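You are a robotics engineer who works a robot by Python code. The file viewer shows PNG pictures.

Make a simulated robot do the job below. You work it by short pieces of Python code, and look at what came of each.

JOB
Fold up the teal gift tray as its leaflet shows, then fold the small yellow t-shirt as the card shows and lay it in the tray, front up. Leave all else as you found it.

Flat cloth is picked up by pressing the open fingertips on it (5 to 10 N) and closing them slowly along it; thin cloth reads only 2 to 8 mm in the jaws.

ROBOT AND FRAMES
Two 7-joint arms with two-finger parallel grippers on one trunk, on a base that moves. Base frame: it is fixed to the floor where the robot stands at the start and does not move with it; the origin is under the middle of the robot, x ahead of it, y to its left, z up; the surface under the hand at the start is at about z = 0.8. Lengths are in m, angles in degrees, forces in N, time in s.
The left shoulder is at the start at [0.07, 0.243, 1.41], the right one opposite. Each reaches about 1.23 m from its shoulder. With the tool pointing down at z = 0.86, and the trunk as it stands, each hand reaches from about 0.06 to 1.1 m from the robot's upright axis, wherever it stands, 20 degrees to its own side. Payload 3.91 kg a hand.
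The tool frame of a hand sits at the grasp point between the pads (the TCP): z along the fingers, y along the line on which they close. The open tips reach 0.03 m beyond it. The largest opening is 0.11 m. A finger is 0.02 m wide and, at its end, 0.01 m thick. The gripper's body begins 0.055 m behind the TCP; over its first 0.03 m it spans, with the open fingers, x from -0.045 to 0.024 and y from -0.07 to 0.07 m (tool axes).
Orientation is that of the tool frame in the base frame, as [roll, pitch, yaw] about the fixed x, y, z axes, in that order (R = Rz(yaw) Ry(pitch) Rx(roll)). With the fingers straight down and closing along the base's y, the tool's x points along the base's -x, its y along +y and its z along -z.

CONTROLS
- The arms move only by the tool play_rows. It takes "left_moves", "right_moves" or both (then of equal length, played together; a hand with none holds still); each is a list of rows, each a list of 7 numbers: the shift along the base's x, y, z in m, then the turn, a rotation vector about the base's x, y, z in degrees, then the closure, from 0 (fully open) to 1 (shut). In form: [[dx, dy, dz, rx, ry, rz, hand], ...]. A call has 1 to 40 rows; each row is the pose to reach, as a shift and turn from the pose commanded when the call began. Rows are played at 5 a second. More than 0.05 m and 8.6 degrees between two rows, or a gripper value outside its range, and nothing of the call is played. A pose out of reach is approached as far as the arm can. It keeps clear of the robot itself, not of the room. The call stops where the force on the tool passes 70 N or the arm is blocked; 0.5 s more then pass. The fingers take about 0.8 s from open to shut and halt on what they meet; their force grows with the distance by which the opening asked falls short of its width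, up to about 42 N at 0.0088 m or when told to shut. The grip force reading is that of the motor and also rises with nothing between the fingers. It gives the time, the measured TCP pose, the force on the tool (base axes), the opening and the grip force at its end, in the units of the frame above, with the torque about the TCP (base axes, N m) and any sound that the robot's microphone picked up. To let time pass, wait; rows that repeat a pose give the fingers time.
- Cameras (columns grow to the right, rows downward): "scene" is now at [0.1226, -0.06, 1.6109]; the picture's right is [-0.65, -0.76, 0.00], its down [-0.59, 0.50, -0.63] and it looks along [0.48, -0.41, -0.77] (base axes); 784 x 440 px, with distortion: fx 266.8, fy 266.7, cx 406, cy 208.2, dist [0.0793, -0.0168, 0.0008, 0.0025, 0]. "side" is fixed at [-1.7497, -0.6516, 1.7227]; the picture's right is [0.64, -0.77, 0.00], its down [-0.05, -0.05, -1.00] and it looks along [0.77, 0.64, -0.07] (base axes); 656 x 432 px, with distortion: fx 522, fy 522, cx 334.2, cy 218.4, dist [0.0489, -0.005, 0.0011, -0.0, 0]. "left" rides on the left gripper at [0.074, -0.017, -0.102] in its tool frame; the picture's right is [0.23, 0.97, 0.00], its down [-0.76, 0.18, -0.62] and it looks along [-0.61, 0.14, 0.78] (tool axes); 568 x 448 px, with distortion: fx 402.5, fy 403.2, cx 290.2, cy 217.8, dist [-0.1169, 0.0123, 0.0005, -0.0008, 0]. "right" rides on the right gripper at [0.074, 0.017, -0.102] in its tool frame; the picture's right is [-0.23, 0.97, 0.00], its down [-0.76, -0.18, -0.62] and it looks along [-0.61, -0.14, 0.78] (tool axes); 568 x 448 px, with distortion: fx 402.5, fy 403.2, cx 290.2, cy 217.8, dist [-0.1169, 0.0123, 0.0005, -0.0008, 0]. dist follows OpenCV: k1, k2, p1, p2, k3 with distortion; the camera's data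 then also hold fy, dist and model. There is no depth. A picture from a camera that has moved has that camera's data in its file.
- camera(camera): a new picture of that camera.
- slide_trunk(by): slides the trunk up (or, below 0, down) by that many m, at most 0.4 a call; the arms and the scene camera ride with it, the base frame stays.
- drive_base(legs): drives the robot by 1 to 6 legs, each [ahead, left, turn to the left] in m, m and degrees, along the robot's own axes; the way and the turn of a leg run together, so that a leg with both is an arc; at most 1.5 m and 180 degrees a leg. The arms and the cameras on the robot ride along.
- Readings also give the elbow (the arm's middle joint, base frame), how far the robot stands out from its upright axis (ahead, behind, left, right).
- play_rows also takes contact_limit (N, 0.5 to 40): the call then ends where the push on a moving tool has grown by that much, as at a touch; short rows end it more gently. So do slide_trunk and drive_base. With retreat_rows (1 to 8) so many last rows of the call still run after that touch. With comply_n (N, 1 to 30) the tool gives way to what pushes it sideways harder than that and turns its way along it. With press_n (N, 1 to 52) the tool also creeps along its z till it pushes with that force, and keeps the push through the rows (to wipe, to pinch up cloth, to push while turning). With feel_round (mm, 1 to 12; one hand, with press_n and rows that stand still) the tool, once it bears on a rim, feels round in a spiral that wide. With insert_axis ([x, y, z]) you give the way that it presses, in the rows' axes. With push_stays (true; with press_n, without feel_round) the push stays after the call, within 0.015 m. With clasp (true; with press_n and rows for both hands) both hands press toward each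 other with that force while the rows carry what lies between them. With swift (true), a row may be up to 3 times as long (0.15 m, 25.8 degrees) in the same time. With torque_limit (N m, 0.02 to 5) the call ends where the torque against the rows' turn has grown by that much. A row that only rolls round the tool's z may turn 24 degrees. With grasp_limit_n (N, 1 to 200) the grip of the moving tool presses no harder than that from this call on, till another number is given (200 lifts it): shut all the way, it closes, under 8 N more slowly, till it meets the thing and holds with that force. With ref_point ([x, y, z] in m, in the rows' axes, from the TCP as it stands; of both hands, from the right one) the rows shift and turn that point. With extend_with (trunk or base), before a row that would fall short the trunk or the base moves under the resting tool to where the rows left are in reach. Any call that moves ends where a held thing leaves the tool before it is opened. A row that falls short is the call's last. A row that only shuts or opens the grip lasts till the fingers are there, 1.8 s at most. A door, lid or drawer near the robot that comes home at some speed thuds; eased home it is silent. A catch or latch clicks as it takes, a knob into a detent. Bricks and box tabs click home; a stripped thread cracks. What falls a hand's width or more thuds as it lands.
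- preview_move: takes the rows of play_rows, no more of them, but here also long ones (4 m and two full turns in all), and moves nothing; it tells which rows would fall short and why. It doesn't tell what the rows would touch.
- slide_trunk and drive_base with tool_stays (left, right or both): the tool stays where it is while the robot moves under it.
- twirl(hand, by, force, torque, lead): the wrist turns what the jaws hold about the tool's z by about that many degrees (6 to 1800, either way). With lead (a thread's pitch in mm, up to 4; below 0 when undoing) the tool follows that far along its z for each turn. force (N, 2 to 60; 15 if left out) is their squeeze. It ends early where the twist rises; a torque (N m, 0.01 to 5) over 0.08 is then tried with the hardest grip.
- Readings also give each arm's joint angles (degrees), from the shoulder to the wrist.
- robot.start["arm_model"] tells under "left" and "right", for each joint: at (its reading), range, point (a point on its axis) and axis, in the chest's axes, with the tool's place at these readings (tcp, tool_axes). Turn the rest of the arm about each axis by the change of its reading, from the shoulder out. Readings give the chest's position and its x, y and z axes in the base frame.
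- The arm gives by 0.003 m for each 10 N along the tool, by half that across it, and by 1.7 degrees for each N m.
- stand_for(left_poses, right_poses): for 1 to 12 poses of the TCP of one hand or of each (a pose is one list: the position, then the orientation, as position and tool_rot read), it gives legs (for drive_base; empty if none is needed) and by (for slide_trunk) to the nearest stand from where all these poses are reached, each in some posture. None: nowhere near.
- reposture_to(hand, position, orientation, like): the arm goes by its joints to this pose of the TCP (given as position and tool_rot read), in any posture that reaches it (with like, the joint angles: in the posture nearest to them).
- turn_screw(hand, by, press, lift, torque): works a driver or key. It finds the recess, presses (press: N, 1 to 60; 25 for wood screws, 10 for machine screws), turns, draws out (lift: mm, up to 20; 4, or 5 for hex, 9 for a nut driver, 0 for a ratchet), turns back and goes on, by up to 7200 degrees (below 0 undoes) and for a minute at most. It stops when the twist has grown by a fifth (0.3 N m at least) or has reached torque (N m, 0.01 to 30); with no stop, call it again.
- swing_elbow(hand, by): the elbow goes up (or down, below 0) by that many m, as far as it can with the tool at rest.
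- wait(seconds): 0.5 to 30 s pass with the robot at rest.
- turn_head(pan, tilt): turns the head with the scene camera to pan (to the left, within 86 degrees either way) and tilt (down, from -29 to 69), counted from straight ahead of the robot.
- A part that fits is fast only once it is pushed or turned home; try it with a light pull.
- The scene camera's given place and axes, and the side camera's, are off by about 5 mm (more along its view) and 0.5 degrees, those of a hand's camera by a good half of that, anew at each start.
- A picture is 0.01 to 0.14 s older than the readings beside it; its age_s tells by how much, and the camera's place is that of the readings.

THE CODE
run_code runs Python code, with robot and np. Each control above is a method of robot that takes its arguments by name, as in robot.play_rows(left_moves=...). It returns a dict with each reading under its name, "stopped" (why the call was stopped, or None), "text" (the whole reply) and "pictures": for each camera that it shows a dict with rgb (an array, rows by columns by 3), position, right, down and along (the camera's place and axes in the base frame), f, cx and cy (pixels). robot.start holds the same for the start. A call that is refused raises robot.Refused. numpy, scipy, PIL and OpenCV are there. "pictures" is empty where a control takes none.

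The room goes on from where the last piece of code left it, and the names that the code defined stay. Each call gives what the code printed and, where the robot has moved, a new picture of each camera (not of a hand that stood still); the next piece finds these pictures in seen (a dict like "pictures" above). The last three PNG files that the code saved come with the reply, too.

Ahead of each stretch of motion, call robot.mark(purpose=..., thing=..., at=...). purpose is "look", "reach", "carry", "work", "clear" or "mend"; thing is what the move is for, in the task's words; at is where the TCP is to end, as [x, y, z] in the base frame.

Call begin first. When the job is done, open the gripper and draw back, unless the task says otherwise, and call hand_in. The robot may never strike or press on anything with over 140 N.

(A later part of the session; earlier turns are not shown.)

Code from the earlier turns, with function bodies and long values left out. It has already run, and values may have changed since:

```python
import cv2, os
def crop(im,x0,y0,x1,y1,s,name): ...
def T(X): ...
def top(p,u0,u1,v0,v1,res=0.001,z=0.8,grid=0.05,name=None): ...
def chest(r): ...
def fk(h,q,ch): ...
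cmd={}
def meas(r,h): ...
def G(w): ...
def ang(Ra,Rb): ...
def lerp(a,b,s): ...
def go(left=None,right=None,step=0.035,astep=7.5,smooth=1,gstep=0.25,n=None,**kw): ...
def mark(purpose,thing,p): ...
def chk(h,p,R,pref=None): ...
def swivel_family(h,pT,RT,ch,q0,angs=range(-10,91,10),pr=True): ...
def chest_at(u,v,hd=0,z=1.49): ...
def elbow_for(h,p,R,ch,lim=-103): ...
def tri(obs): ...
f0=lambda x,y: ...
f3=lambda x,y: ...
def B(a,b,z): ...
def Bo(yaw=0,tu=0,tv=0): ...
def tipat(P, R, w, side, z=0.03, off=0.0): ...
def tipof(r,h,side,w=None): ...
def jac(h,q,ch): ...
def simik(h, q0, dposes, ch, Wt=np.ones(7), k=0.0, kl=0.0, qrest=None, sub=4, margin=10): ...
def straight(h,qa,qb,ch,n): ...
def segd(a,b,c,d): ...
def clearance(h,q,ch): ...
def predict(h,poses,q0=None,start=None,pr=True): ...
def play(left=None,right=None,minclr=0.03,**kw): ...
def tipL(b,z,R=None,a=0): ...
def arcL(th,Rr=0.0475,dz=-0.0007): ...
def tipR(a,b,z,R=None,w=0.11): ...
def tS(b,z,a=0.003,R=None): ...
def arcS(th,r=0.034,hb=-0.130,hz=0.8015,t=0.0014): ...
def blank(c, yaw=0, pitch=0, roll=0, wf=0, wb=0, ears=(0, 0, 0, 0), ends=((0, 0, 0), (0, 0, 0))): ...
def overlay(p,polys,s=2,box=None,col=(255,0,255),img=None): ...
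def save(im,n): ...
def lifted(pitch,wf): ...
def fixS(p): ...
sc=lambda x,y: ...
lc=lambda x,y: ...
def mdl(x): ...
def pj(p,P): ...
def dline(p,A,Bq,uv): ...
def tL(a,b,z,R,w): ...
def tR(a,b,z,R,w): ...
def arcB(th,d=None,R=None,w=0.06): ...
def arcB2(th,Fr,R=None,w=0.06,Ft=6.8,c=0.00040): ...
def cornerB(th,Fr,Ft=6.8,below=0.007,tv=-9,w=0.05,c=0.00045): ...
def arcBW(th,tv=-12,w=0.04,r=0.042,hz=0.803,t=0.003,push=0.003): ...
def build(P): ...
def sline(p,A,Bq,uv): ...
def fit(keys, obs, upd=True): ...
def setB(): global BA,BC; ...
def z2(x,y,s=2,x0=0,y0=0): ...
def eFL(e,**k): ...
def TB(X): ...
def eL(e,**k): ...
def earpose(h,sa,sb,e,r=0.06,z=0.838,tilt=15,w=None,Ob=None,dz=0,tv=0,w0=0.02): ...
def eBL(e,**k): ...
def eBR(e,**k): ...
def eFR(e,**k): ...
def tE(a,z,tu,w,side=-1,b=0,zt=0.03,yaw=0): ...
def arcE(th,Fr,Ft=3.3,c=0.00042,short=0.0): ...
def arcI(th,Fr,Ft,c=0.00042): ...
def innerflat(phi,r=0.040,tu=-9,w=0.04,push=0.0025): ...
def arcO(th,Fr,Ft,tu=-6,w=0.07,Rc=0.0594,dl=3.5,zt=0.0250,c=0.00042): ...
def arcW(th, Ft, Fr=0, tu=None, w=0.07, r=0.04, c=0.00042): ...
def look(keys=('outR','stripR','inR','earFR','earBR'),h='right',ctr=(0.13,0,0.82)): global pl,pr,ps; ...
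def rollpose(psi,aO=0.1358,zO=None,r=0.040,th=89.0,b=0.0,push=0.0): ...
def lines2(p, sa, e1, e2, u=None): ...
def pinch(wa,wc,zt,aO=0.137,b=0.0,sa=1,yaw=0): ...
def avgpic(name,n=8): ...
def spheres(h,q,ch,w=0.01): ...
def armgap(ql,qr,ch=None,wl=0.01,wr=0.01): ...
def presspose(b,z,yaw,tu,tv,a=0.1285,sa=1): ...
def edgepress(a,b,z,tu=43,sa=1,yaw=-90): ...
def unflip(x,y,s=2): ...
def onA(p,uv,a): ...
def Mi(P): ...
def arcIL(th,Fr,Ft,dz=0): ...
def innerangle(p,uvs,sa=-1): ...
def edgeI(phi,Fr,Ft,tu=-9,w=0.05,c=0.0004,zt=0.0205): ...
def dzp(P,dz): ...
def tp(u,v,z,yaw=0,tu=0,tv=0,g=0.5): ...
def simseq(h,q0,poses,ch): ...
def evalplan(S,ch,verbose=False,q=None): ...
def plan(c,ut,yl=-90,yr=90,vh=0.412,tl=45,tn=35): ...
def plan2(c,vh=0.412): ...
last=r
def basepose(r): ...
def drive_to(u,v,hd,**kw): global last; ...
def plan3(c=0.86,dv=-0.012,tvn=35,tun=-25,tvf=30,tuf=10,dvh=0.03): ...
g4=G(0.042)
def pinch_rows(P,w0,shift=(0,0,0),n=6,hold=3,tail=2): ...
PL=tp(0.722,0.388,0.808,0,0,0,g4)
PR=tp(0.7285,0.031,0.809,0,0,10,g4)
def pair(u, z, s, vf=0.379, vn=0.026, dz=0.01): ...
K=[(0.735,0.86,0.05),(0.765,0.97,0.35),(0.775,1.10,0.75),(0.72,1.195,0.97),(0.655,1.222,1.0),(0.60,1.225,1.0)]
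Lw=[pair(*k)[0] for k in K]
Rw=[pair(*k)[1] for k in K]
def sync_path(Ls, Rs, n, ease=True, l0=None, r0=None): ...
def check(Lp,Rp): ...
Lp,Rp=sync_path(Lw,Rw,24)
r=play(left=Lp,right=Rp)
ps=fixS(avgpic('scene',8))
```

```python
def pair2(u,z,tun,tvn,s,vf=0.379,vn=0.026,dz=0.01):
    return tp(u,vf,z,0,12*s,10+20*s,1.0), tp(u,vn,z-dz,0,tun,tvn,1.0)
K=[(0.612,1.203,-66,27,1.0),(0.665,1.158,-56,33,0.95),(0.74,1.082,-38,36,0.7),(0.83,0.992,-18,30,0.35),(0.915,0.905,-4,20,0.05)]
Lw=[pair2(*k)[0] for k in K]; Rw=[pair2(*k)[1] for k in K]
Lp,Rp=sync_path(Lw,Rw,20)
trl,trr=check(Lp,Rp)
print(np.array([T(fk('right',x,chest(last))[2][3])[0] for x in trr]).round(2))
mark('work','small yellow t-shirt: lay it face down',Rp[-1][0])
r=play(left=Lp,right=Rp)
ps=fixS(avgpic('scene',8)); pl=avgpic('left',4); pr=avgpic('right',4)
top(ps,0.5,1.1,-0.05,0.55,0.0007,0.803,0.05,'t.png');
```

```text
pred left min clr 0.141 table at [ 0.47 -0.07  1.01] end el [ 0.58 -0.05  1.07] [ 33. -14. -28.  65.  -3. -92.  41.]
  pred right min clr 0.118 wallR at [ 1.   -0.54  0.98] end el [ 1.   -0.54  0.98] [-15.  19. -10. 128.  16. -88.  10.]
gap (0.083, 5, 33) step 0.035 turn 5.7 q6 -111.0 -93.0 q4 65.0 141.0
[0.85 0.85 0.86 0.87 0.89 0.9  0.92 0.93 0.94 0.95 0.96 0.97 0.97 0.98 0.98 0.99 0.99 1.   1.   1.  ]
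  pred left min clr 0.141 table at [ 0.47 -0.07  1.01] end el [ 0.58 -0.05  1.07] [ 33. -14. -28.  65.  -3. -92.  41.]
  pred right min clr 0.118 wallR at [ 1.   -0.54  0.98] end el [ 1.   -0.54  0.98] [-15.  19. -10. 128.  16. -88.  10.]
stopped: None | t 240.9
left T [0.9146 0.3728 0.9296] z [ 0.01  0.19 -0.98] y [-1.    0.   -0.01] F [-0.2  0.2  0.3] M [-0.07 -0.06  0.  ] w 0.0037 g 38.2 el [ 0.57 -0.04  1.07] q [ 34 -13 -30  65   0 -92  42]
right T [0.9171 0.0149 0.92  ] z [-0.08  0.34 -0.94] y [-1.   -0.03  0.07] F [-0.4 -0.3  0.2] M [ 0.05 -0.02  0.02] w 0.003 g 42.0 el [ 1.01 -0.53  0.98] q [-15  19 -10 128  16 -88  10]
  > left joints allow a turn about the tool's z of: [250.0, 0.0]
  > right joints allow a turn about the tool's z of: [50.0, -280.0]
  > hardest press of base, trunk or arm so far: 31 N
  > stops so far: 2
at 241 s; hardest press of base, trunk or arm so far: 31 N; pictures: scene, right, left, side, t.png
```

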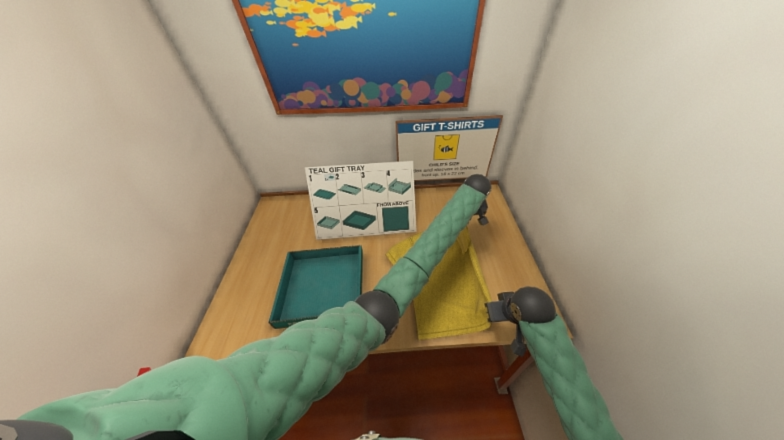

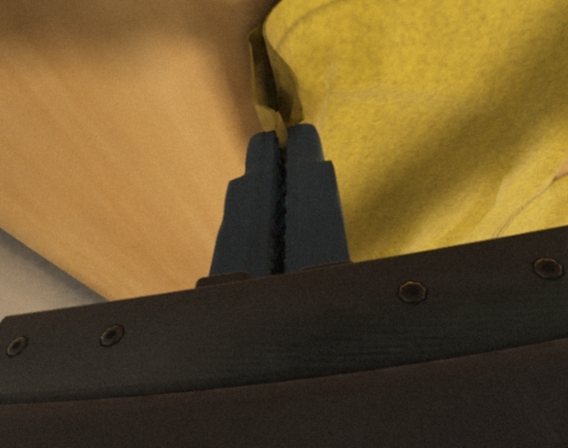

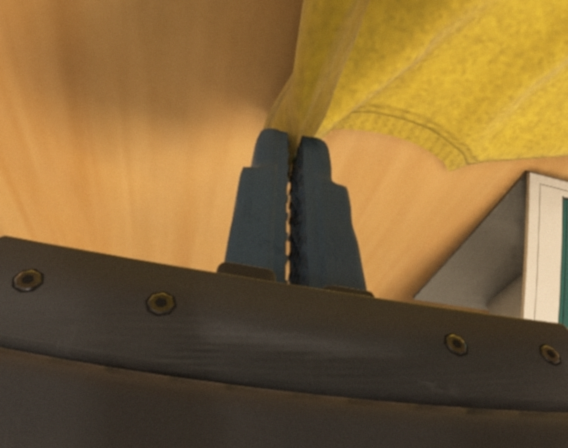

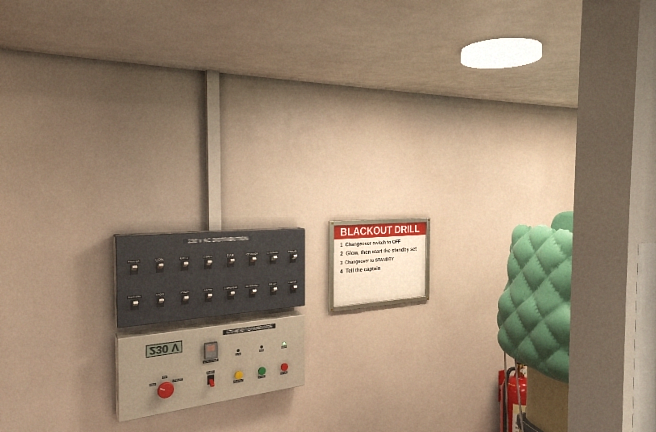

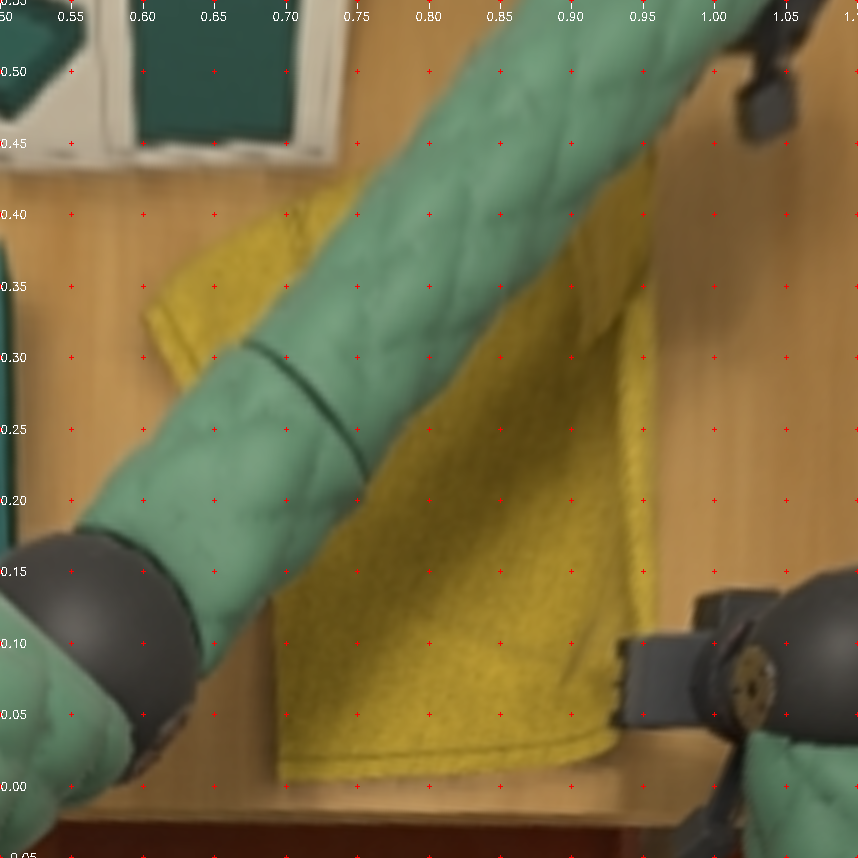

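```python
vf,vn=0.379,0.026
Lw=[tp(0.942,vf,0.888,0,0,10,1.0),tp(0.953,vf,0.874,0,3,10,1.0),tp(0.935,vf,0.848,0,14,10,1.0),tp(0.900,vf,0.822,0,28,10,1.0)]
Rw=[tp(0.938,vn,0.874,0,0,16,1.0),tp(0.948,vn,0.858,0,4,14,1.0),tp(0.936,vn,0.838,0,16,12,1.0),tp(0.912,vn,0.818,0,30,10,1.0)]
Lp,Rp=sync_path(Lw,Rw,11)
trl,trr=check(Lp,Rp)
mark('work','small yellow t-shirt: fold the first side and sleeve in',Rp[-1][0])
r=play(left=Lp,right=Rp)
ps=fixS(avgpic('scene',8)); pl=avgpic('left',4); pr=avgpic('right',4)
top(ps,0.5,1.1,-0.05,0.55,0.0007,0.805,0.05,'t.png');
```

```text
pred left min clr 0.151 table at [ 0.51 -0.08  1.02] end el [ 0.51 -0.08  1.02] [ 27.  -7. -24.  66.  23. -70.  29.]
  pred right min clr 0.100 wallR at [ 1.02 -0.52  0.98] end el [ 0.98 -0.48  0.96] [  -8.   16.  -28.  115.  -21. -101.   19.]
gap (0.113, 5, 17) step 0.017 turn 5.5 q6 -91.0 -101.0 q4 57.0 127.0
  pred left min clr 0.151 table at [ 0.51 -0.08  1.02] end el [ 0.51 -0.08  1.02] [ 27.  -7. -24.  66.  23. -70.  29.]
  pred right min clr 0.100 wallR at [ 1.02 -0.52  0.98] end el [ 0.98 -0.48  0.96] [  -8.   16.  -28.  115.  -21. -101.   19.]
stopped: None | t 243.8
left T [0.8853 0.3745 0.8438] z [ 0.47  0.15 -0.87] y [-0.88  0.08 -0.46] F [-0.5 -0.2  0.7] M [-0.02 -0.01 -0.01] w 0.0035 g 38.4 el [ 0.51 -0.07  1.02] q [ 27  -7 -24  66  23 -70  30]
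right T [0.8961 0.0212 0.8405] z [ 0.5   0.15 -0.85] y [-0.87  0.08 -0.49] F [ 0.1  0.5 -0.5] M [-0.06  0.04 -0.03] w 0.0029 g 42.1 el [ 0.99 -0.48  0.96] q [  -8   16  -28  115  -22 -101   20]
  > left joints allow a turn about the tool's z of: [230.0, -20.0]
  > right joints allow a turn about the tool's z of: [70.0, -280.0]
  > hardest press of base, trunk or arm so far: 31 N
  > stops so far: 2
at 244 s; hardest press of base, trunk or arm so far: 31 N; pictures: scene, right, left, side, t.png
```

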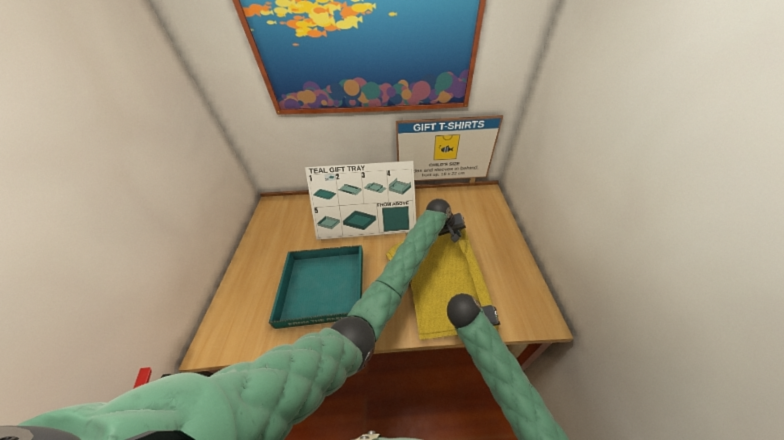

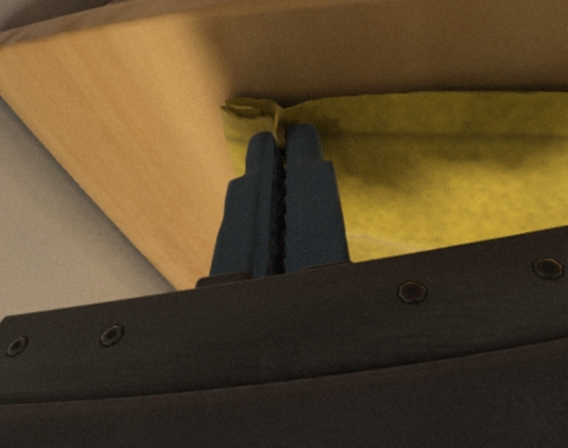

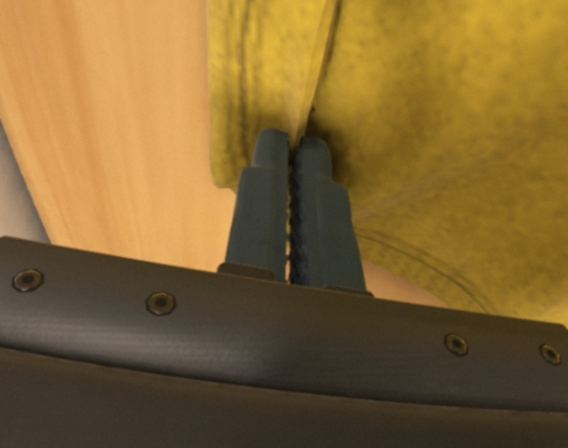

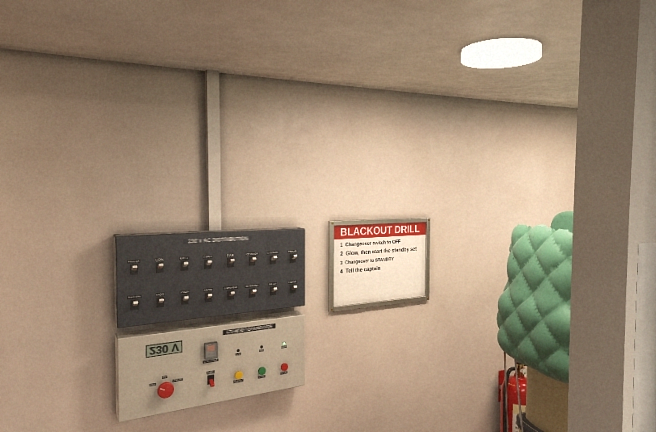

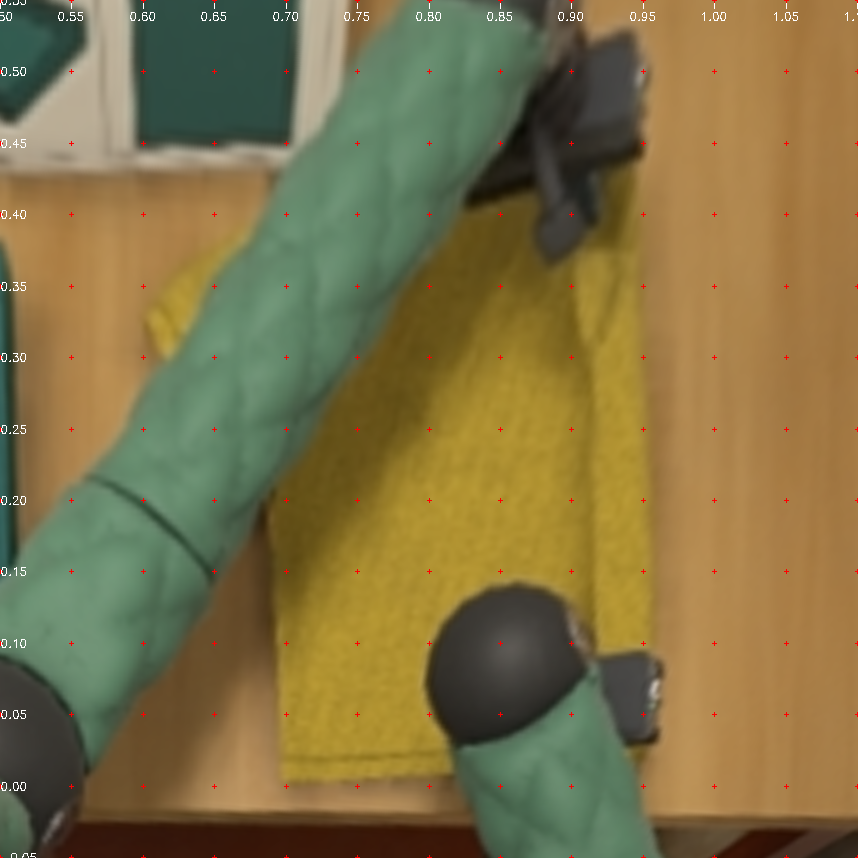

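```python
pl=avgpic('left',12); pr=avgpic('right',12); ps=fixS(avgpic('scene',16))
gm=lambda im:np.clip((im/255.)**0.75*290,0,255).astype(np.uint8)
a=cv2.resize(gm(pr['rgb'])[60:270,190:400][::-1,::-1],None,fx=3.5,fy=3.5,interpolation=cv2.INTER_CUBIC)
b=cv2.resize(gm(pl['rgb'])[0:210,190:400][::-1,::-1],None,fx=3.5,fy=3.5,interpolation=cv2.INTER_CUBIC)
save(np.hstack([a,b]),'h.png')
save(np.hstack([top(pr,0.82,1.0,-0.04,0.14,0.0003,0.808,0.02),top(pl,0.82,1.0,0.29,0.47,0.0003,0.81,0.02)]),'t.png')
crop(gm(ps['rgb']),400,215,510,345,7,'s.png')
```

```text
Traceback (most recent call last):
  File "code134", line 6, in <module>
    save(np.hstack([top(pr,0.82,1.0,-0.04,0.14,0.0003,0.808,0.02),top(pl,0.82,1.0,0.29,0.47,0.0003,0.81,0.02)]),'t.png')
         ~~~~~~~~~^^^^^^^^^^^^^^^^^^^^^^^^^^^^^^^^^^^^^^^^^^^^^^^^^^^^^^^^^^^^^^^^^^^^^^^^^^^^^^^^^^^^^^^^^^^^^
ValueError: all the input array dimensions except for the concatenation axis must match exactly, but along dimension 0, the array at index 0 has size 601 and the array at index 1 has size 600
at 244 s; hardest press of base, trunk or arm so far: 31 N; pictures: h.png
```

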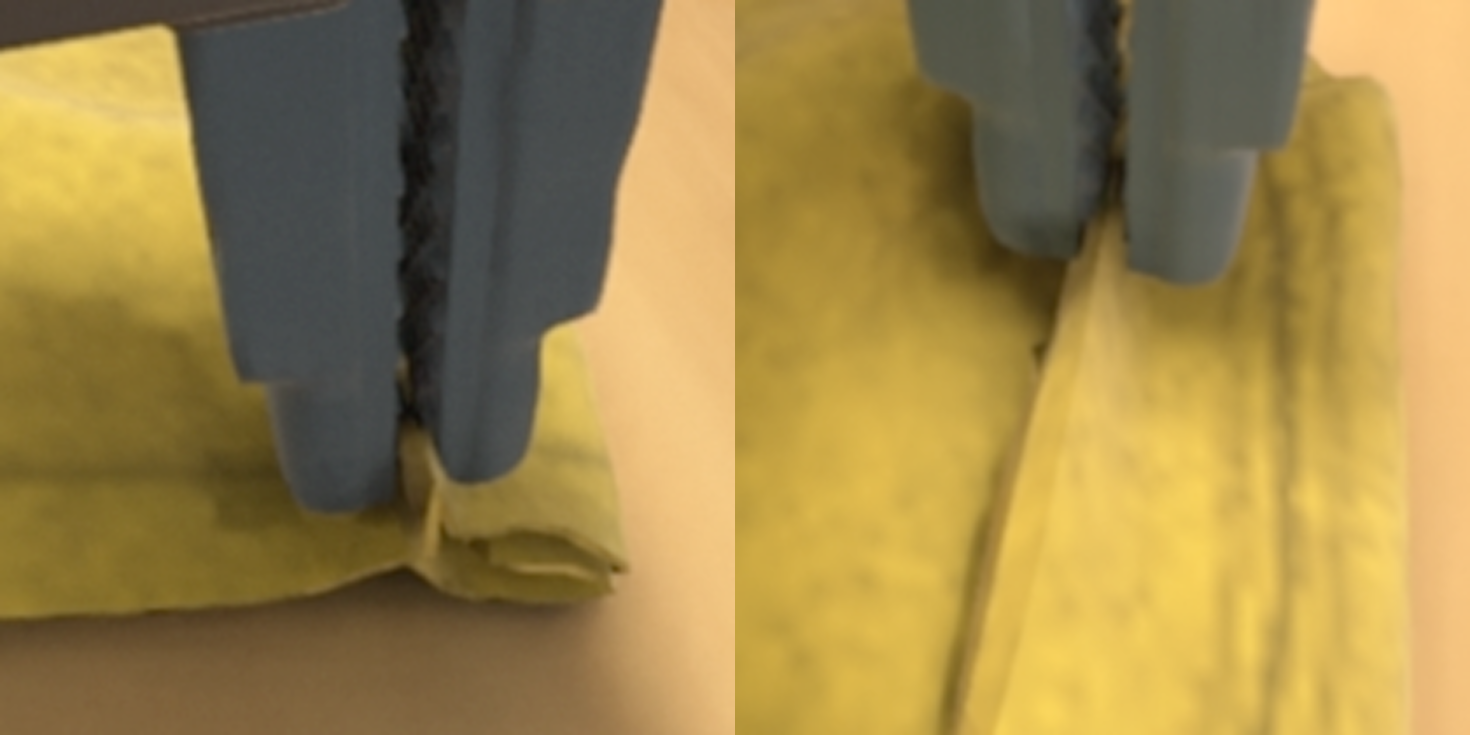

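```python
w2=G(0.022)
L0_=[tp(0.897,vf,0.822,0,28,10,G(0.012)),tp(0.892,vf,0.824,0,28,10,w2)]
R0_=[tp(0.909,vn,0.818,0,30,10,G(0.012)),tp(0.904,vn,0.820,0,30,10,w2)]
Lw=[tp(0.868,vf,0.842,0,27,10,w2),tp(0.80,0.365,0.885,0,15,7,G(0.034)),tp(0.67,0.34,0.875,0,2,2,g4),tp(0.634,0.335,0.845,0,0,0,g4)]
Rw=[tp(0.880,vn,0.838,0,29,10,w2),tp(0.83,vn,0.875,0,16,12,G(0.034)),tp(0.735,vn,0.87,0,3,11,g4),tp(0.708,0.028,0.845,0,0,10,g4)]
Lp,Rp=sync_path(Lw,Rw,14,l0=L0_[-1],r0=R0_[-1]); Lp=L0_+[L0_[-1]]+Lp; Rp=R0_+[R0_[-1]]+Rp
trl,trr=check(Lp,Rp)
mark('reach','small yellow t-shirt: other sleeve and hem corner',Rp[-1][0])
r=play(left=Lp,right=Rp)
ps=fixS(avgpic('scene',12)); pl=avgpic('left',6); pr=avgpic('right',6)
top(ps,0.55,1.05,-0.05,0.5,0.0006,0.805,0.05,'s.png');
def tops(*a,name='t.png'):
    ims=[top(*x) for x in a]; h=min(i.shape[0] for i in ims); save(np.hstack([i[:h] for i in ims]),name)
tops((pl,0.55,0.79,0.24,0.46,0.0004,0.803,0.02),(pr,0.62,0.86,-0.06,0.16,0.0004,0.803,0.02))
```

```text
pred left min clr 0.131 table at [ 0.37 -0.08  1.  ] end el [ 0.36 -0.09  1.  ] [  23.    8.  -25.   85.   17. -102.   35.]
  pred right min clr 0.138 wallR at [ 0.98 -0.48  0.96] end el [ 0.86 -0.48  0.95] [-10.   4. -29. 119.  -5. -98.  18.]
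gap (0.108, 5, 17) step 0.032 turn 4.6 q6 -102.0 -104.0 q4 66.0 123.0
  pred left min clr 0.131 table at [ 0.37 -0.08  1.  ] end el [ 0.36 -0.09  1.  ] [  23.    8.  -25.   85.   17. -102.   35.]
  pred right min clr 0.138 wallR at [ 0.98 -0.48  0.96] end el [ 0.86 -0.48  0.95] [-10.   4. -29. 119.  -5. -98.  18.]
stopped: None | t 248.5
left T [0.6336 0.3347 0.8706] z [-0. -0. -1.] y [-1. -0.  0.] F [-0.1  0.2  0.1] M [-0.03 -0.    0.  ] w 0.0416 g 0.0 el [ 0.36 -0.08  1.  ] q [  23    8  -26   85   17 -102   35]
right T [0.708  0.0221 0.8713] z [ 0.    0.18 -0.98] y [-1. -0. -0.] F [-0.2 -0.1 -0.1] M [ 0.01 -0.04  0.01] w 0.041 g 0.1 el [ 0.86 -0.48  0.94] q [-10   3 -29 119  -6 -98  18]
  > left joints allow a turn about the tool's z of: [240.0, -80.0]
  > right joints allow a turn about the tool's z of: [20.0, -290.0]
  > hardest press of base, trunk or arm so far: 31 N
  > stops so far: 2
at 248 s; hardest press of base, trunk or arm so far: 31 N; pictures: scene, right, left, side, s.png, t.png
```

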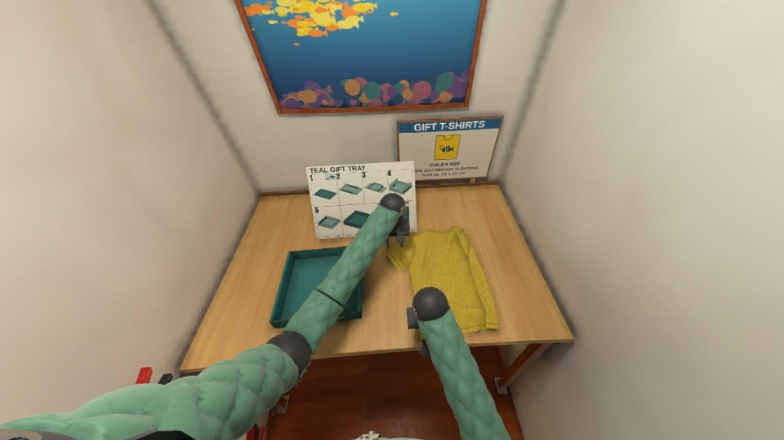

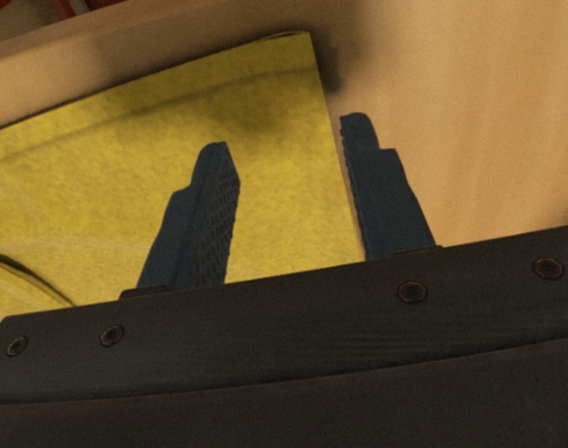

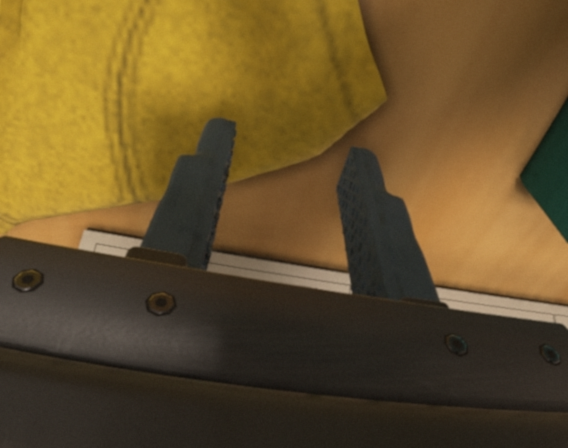

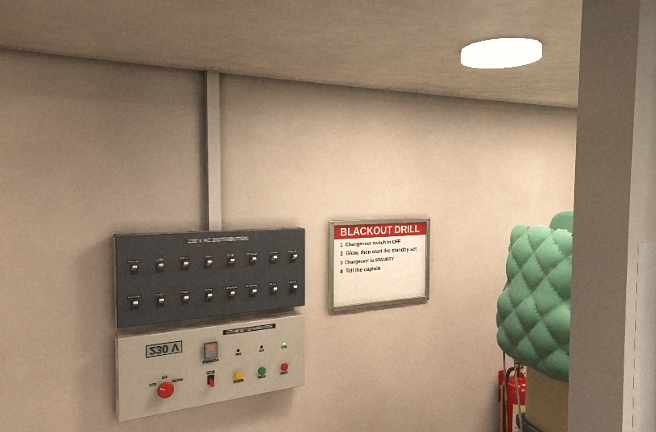

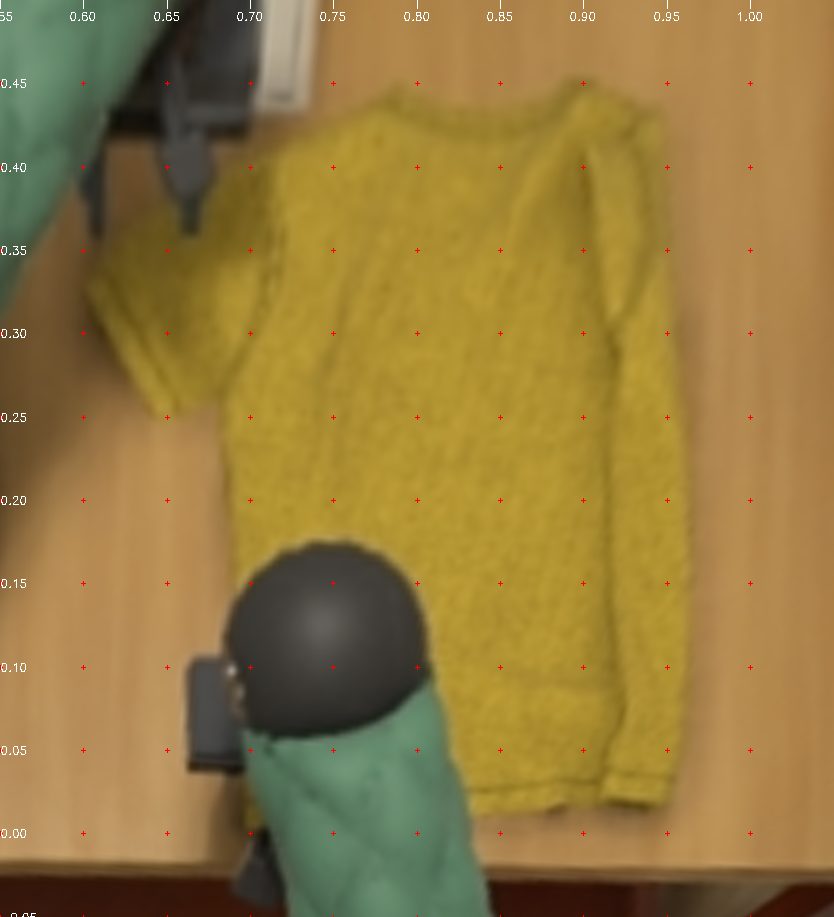

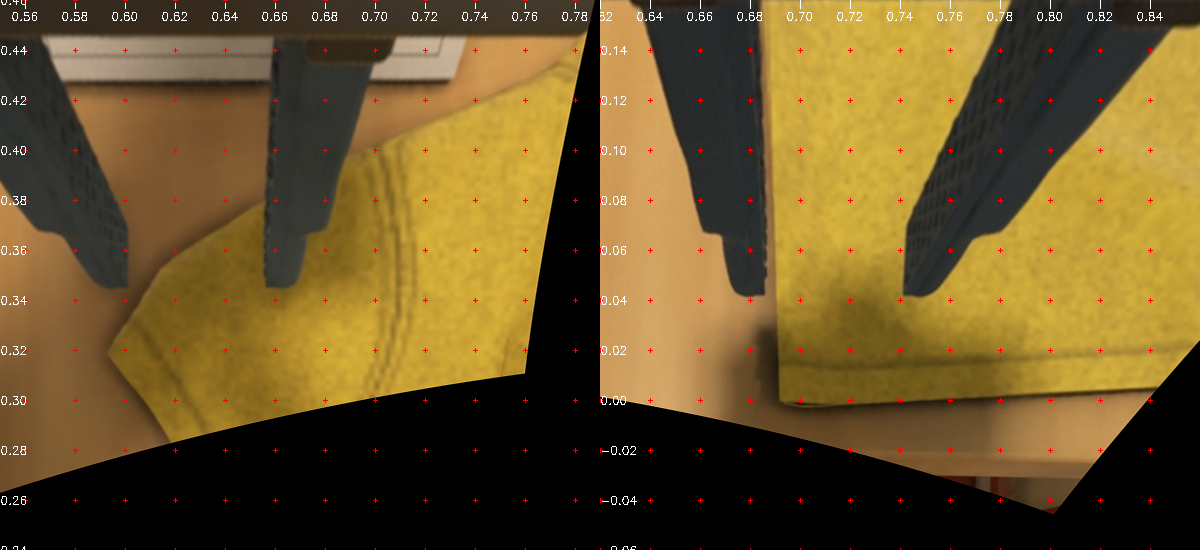

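```python
PL=tp(0.628,0.324,0.808,0,0,0,g4); PR=tp(0.7015,0.020,0.809,0,0,10,g4)
mark('reach','small yellow t-shirt: pinch other sleeve and hem corner',PR[0])
r=go(left=[PL],right=[PR],step=0.014,quiet=True)
r=play(left=pinch_rows(PL,0.042,(0.011,0,0),hold=3),right=pinch_rows(PR,0.042,(0.011,0,0),hold=3),press_n=8)
for h in ('left','right'):
    p_,R_=meas(r,h); print(h,(p_+R_@[0,0,0.03]).round(4))
ps=fixS(avgpic('scene',12)); pl=avgpic('left',6); pr=avgpic('right',6)
top(ps,0.55,1.05,-0.05,0.5,0.0006,0.805,0.05,'s.png');
def closeup(name='h.png'):
    a=cv2.resize(gm(pr['rgb'])[0:270,160:430][::-1,::-1],None,fx=2.6,fy=2.6,interpolation=cv2.INTER_CUBIC)
    b=cv2.resize(gm(pl['rgb'])[0:270,160:430][::-1,::-1],None,fx=2.6,fy=2.6,interpolation=cv2.INTER_CUBIC)
    save(np.hstack([b,a]),name)
closeup()
```

```text
pred left min clr 0.173 lever at [ 0.35 -0.1   0.99] end el [ 0.36 -0.1   0.99] [ 21.   8. -26.  82.  16. -98.  35.]
  pred right min clr 0.256 wallR at [ 0.86 -0.49  0.95] end el [ 0.86 -0.49  0.95] [-12.   4. -28. 116.  -5. -93.  18.]
stopped: None | t 252.2
left T [0.6385 0.324  0.8317] z [ 0. -0. -1.] y [-1. -0.  0.] F [-2.1  1.7  8.7] M [-0.03  0.03 -0.01] w 0.0034 g 41.0 el [ 0.36 -0.1   0.99] q [ 21   8 -26  82  16 -98  35]
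right T [0.7112 0.0152 0.8333] z [-0.01  0.18 -0.98] y [-1.   -0.    0.01] F [-2.2 -0.7  7.6] M [ 0.01 -0.04  0.  ] w 0.0026 g 33.4 el [ 0.87 -0.49  0.95] q [-12   4 -28 116  -5 -93  18]
  > left joints allow a turn about the tool's z of: [240.0, -80.0]
  > right joints allow a turn about the tool's z of: [20.0, -290.0]
  > hardest press of base, trunk or arm so far: 31 N
  > stops so far: 2
left [0.6385 0.3239 0.8017]
right [0.7109 0.0205 0.8038]
at 252 s; hardest press of base, trunk or arm so far: 31 N; pictures: scene, right, left, side, s.png, h.png
```

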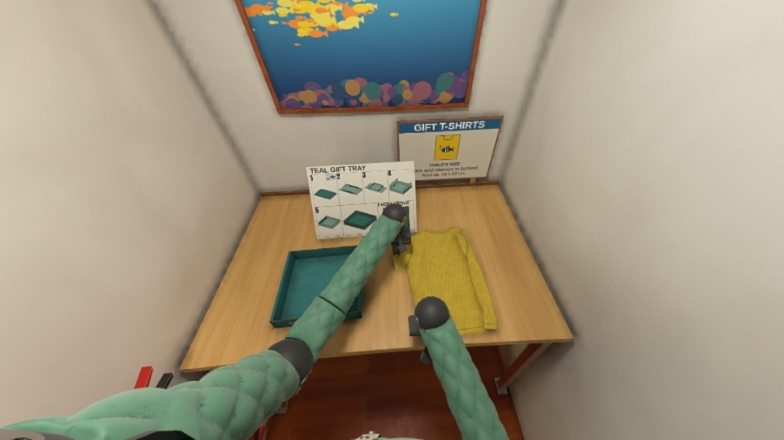

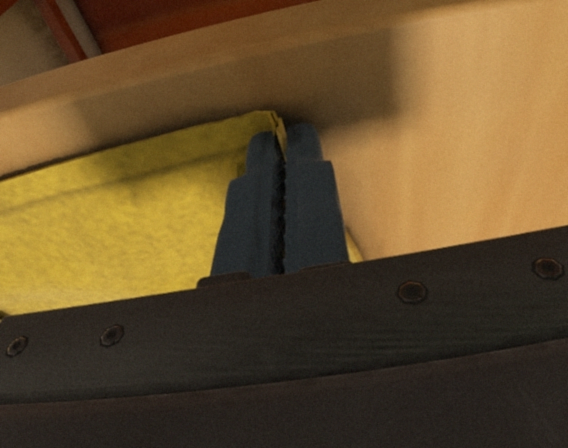

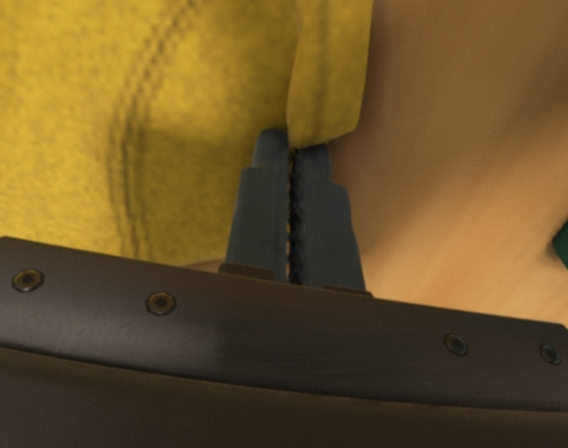

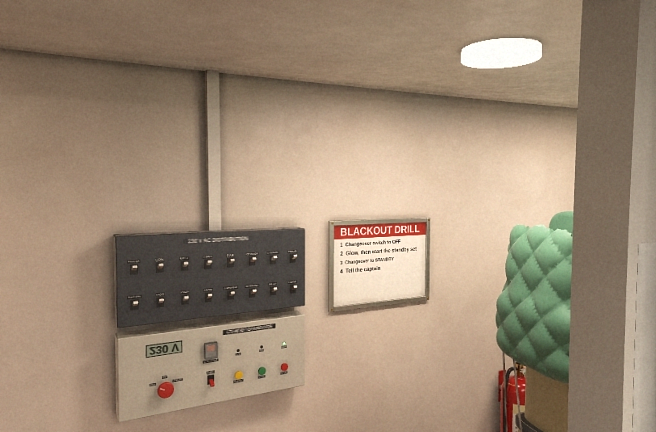

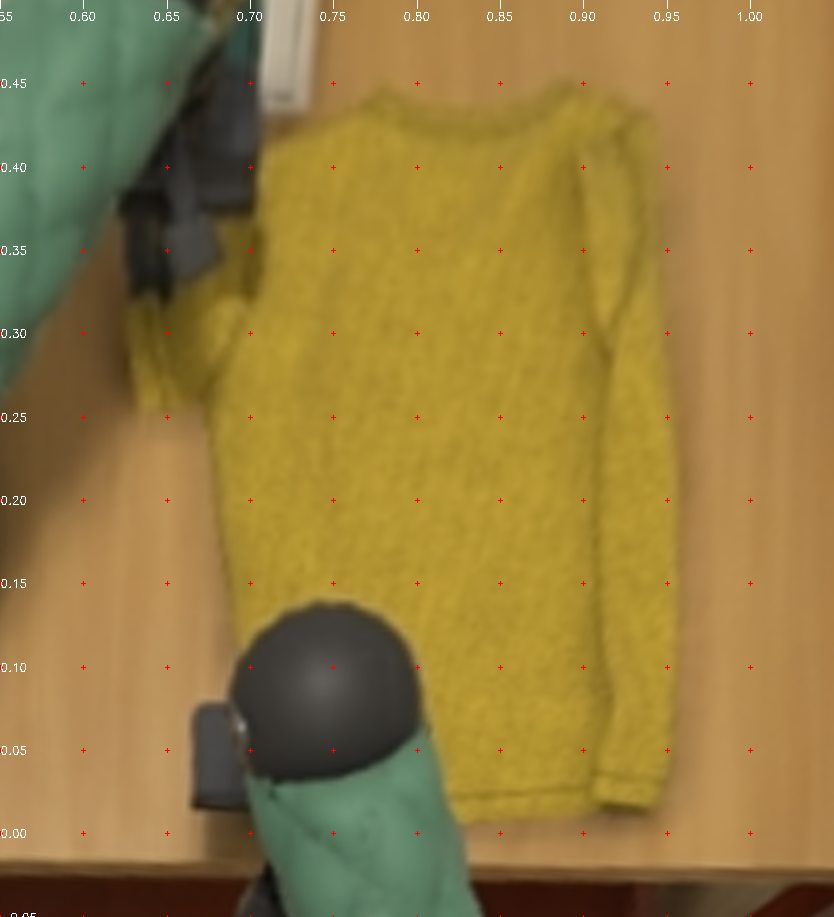

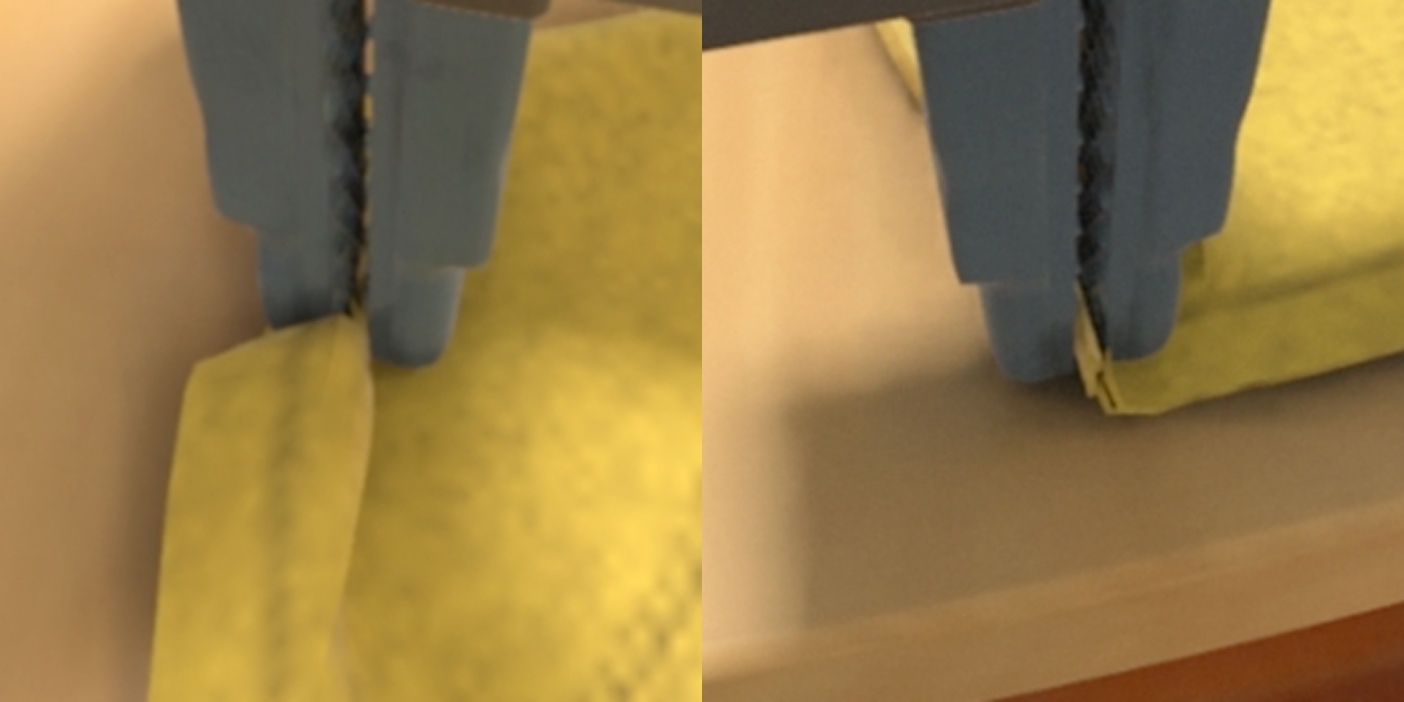

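```python
vf,vn=0.324,0.0205
Lw=[tp(0.650,vf,0.838,0,0,1,1.0),tp(0.682,vf,0.877,0,-2,3,1.0),tp(0.752,vf,0.906,0,-8,6,1.0),tp(0.828,vf,0.880,0,-16,9,1.0),tp(0.868,vf,0.830,0,-24,12,1.0)]
Rw=[tp(0.717,vn,0.819,0,0,10,1.0),tp(0.731,vn,0.836,0,-3,11,1.0),tp(0.761,vn,0.849,0,-10,11,1.0),tp(0.794,vn,0.838,0,-20,11,1.0),tp(0.814,vn,0.818,0,-30,10,1.0)]
Lp,Rp=sync_path(Lw,Rw,16)
trl,trr=check(Lp,Rp)
mark('work','small yellow t-shirt: fold the second side and sleeve in',Rp[-1][0])
r=play(left=Lp,right=Rp)
ps=fixS(avgpic('scene',12)); pl=avgpic('left',6); pr=avgpic('right',6)
top(ps,0.6,1.05,-0.05,0.5,0.0006,0.805,0.05,'s.png'); closeup()
```

```text
pred left min clr 0.132 table at [ 0.39 -0.08  1.  ] end el [ 0.56 -0.03  1.07] [  36.  -11.  -46.   57.   -6. -102.   54.]
  pred right min clr 0.198 wallR at [ 0.92 -0.52  0.96] end el [ 0.92 -0.52  0.96] [-14.   9.  -7. 115.  37. -89.   1.]
gap (0.095, 6, 30) step 0.032 turn 3.5 q6 -107.0 -95.0 q4 57.0 122.0
  pred left min clr 0.132 table at [ 0.39 -0.08  1.  ] end el [ 0.56 -0.03  1.07] [  36.  -11.  -46.   57.   -6. -102.   54.]
  pred right min clr 0.198 wallR at [ 0.92 -0.52  0.96] end el [ 0.92 -0.52  0.96] [-14.   9.  -7. 115.  37. -89.   1.]
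stopped: None | t 256.4
left T [0.8822 0.3181 0.8533] z [-0.41  0.19 -0.89] y [-0.91 -0.08  0.4 ] F [0.1 0.3 0.2] M [-0.07 -0.04  0.01] w 0.0034 g 40.9 el [ 0.57 -0.03  1.07] q [  35  -11  -45   57   -7 -102   53]
right T [0.8307 0.0156 0.8408] z [-0.5   0.15 -0.85] y [-0.87 -0.08  0.49] F [-0.5 -0.2  0.5] M [ 0.08 -0.14 -0.03] w 0.0026 g 33.3 el [ 0.93 -0.52  0.95] q [-14  10  -8 115  37 -90   1]
  > left joints allow a turn about the tool's z of: [250.0, -20.0]
  > right joints allow a turn about the tool's z of: [40.0, -300.0]
  > hardest press of base, trunk or arm so far: 31 N
  > stops so far: 2
at 256 s; hardest press of base, trunk or arm so far: 31 N; pictures: scene, right, left, side, s.png, h.png
```

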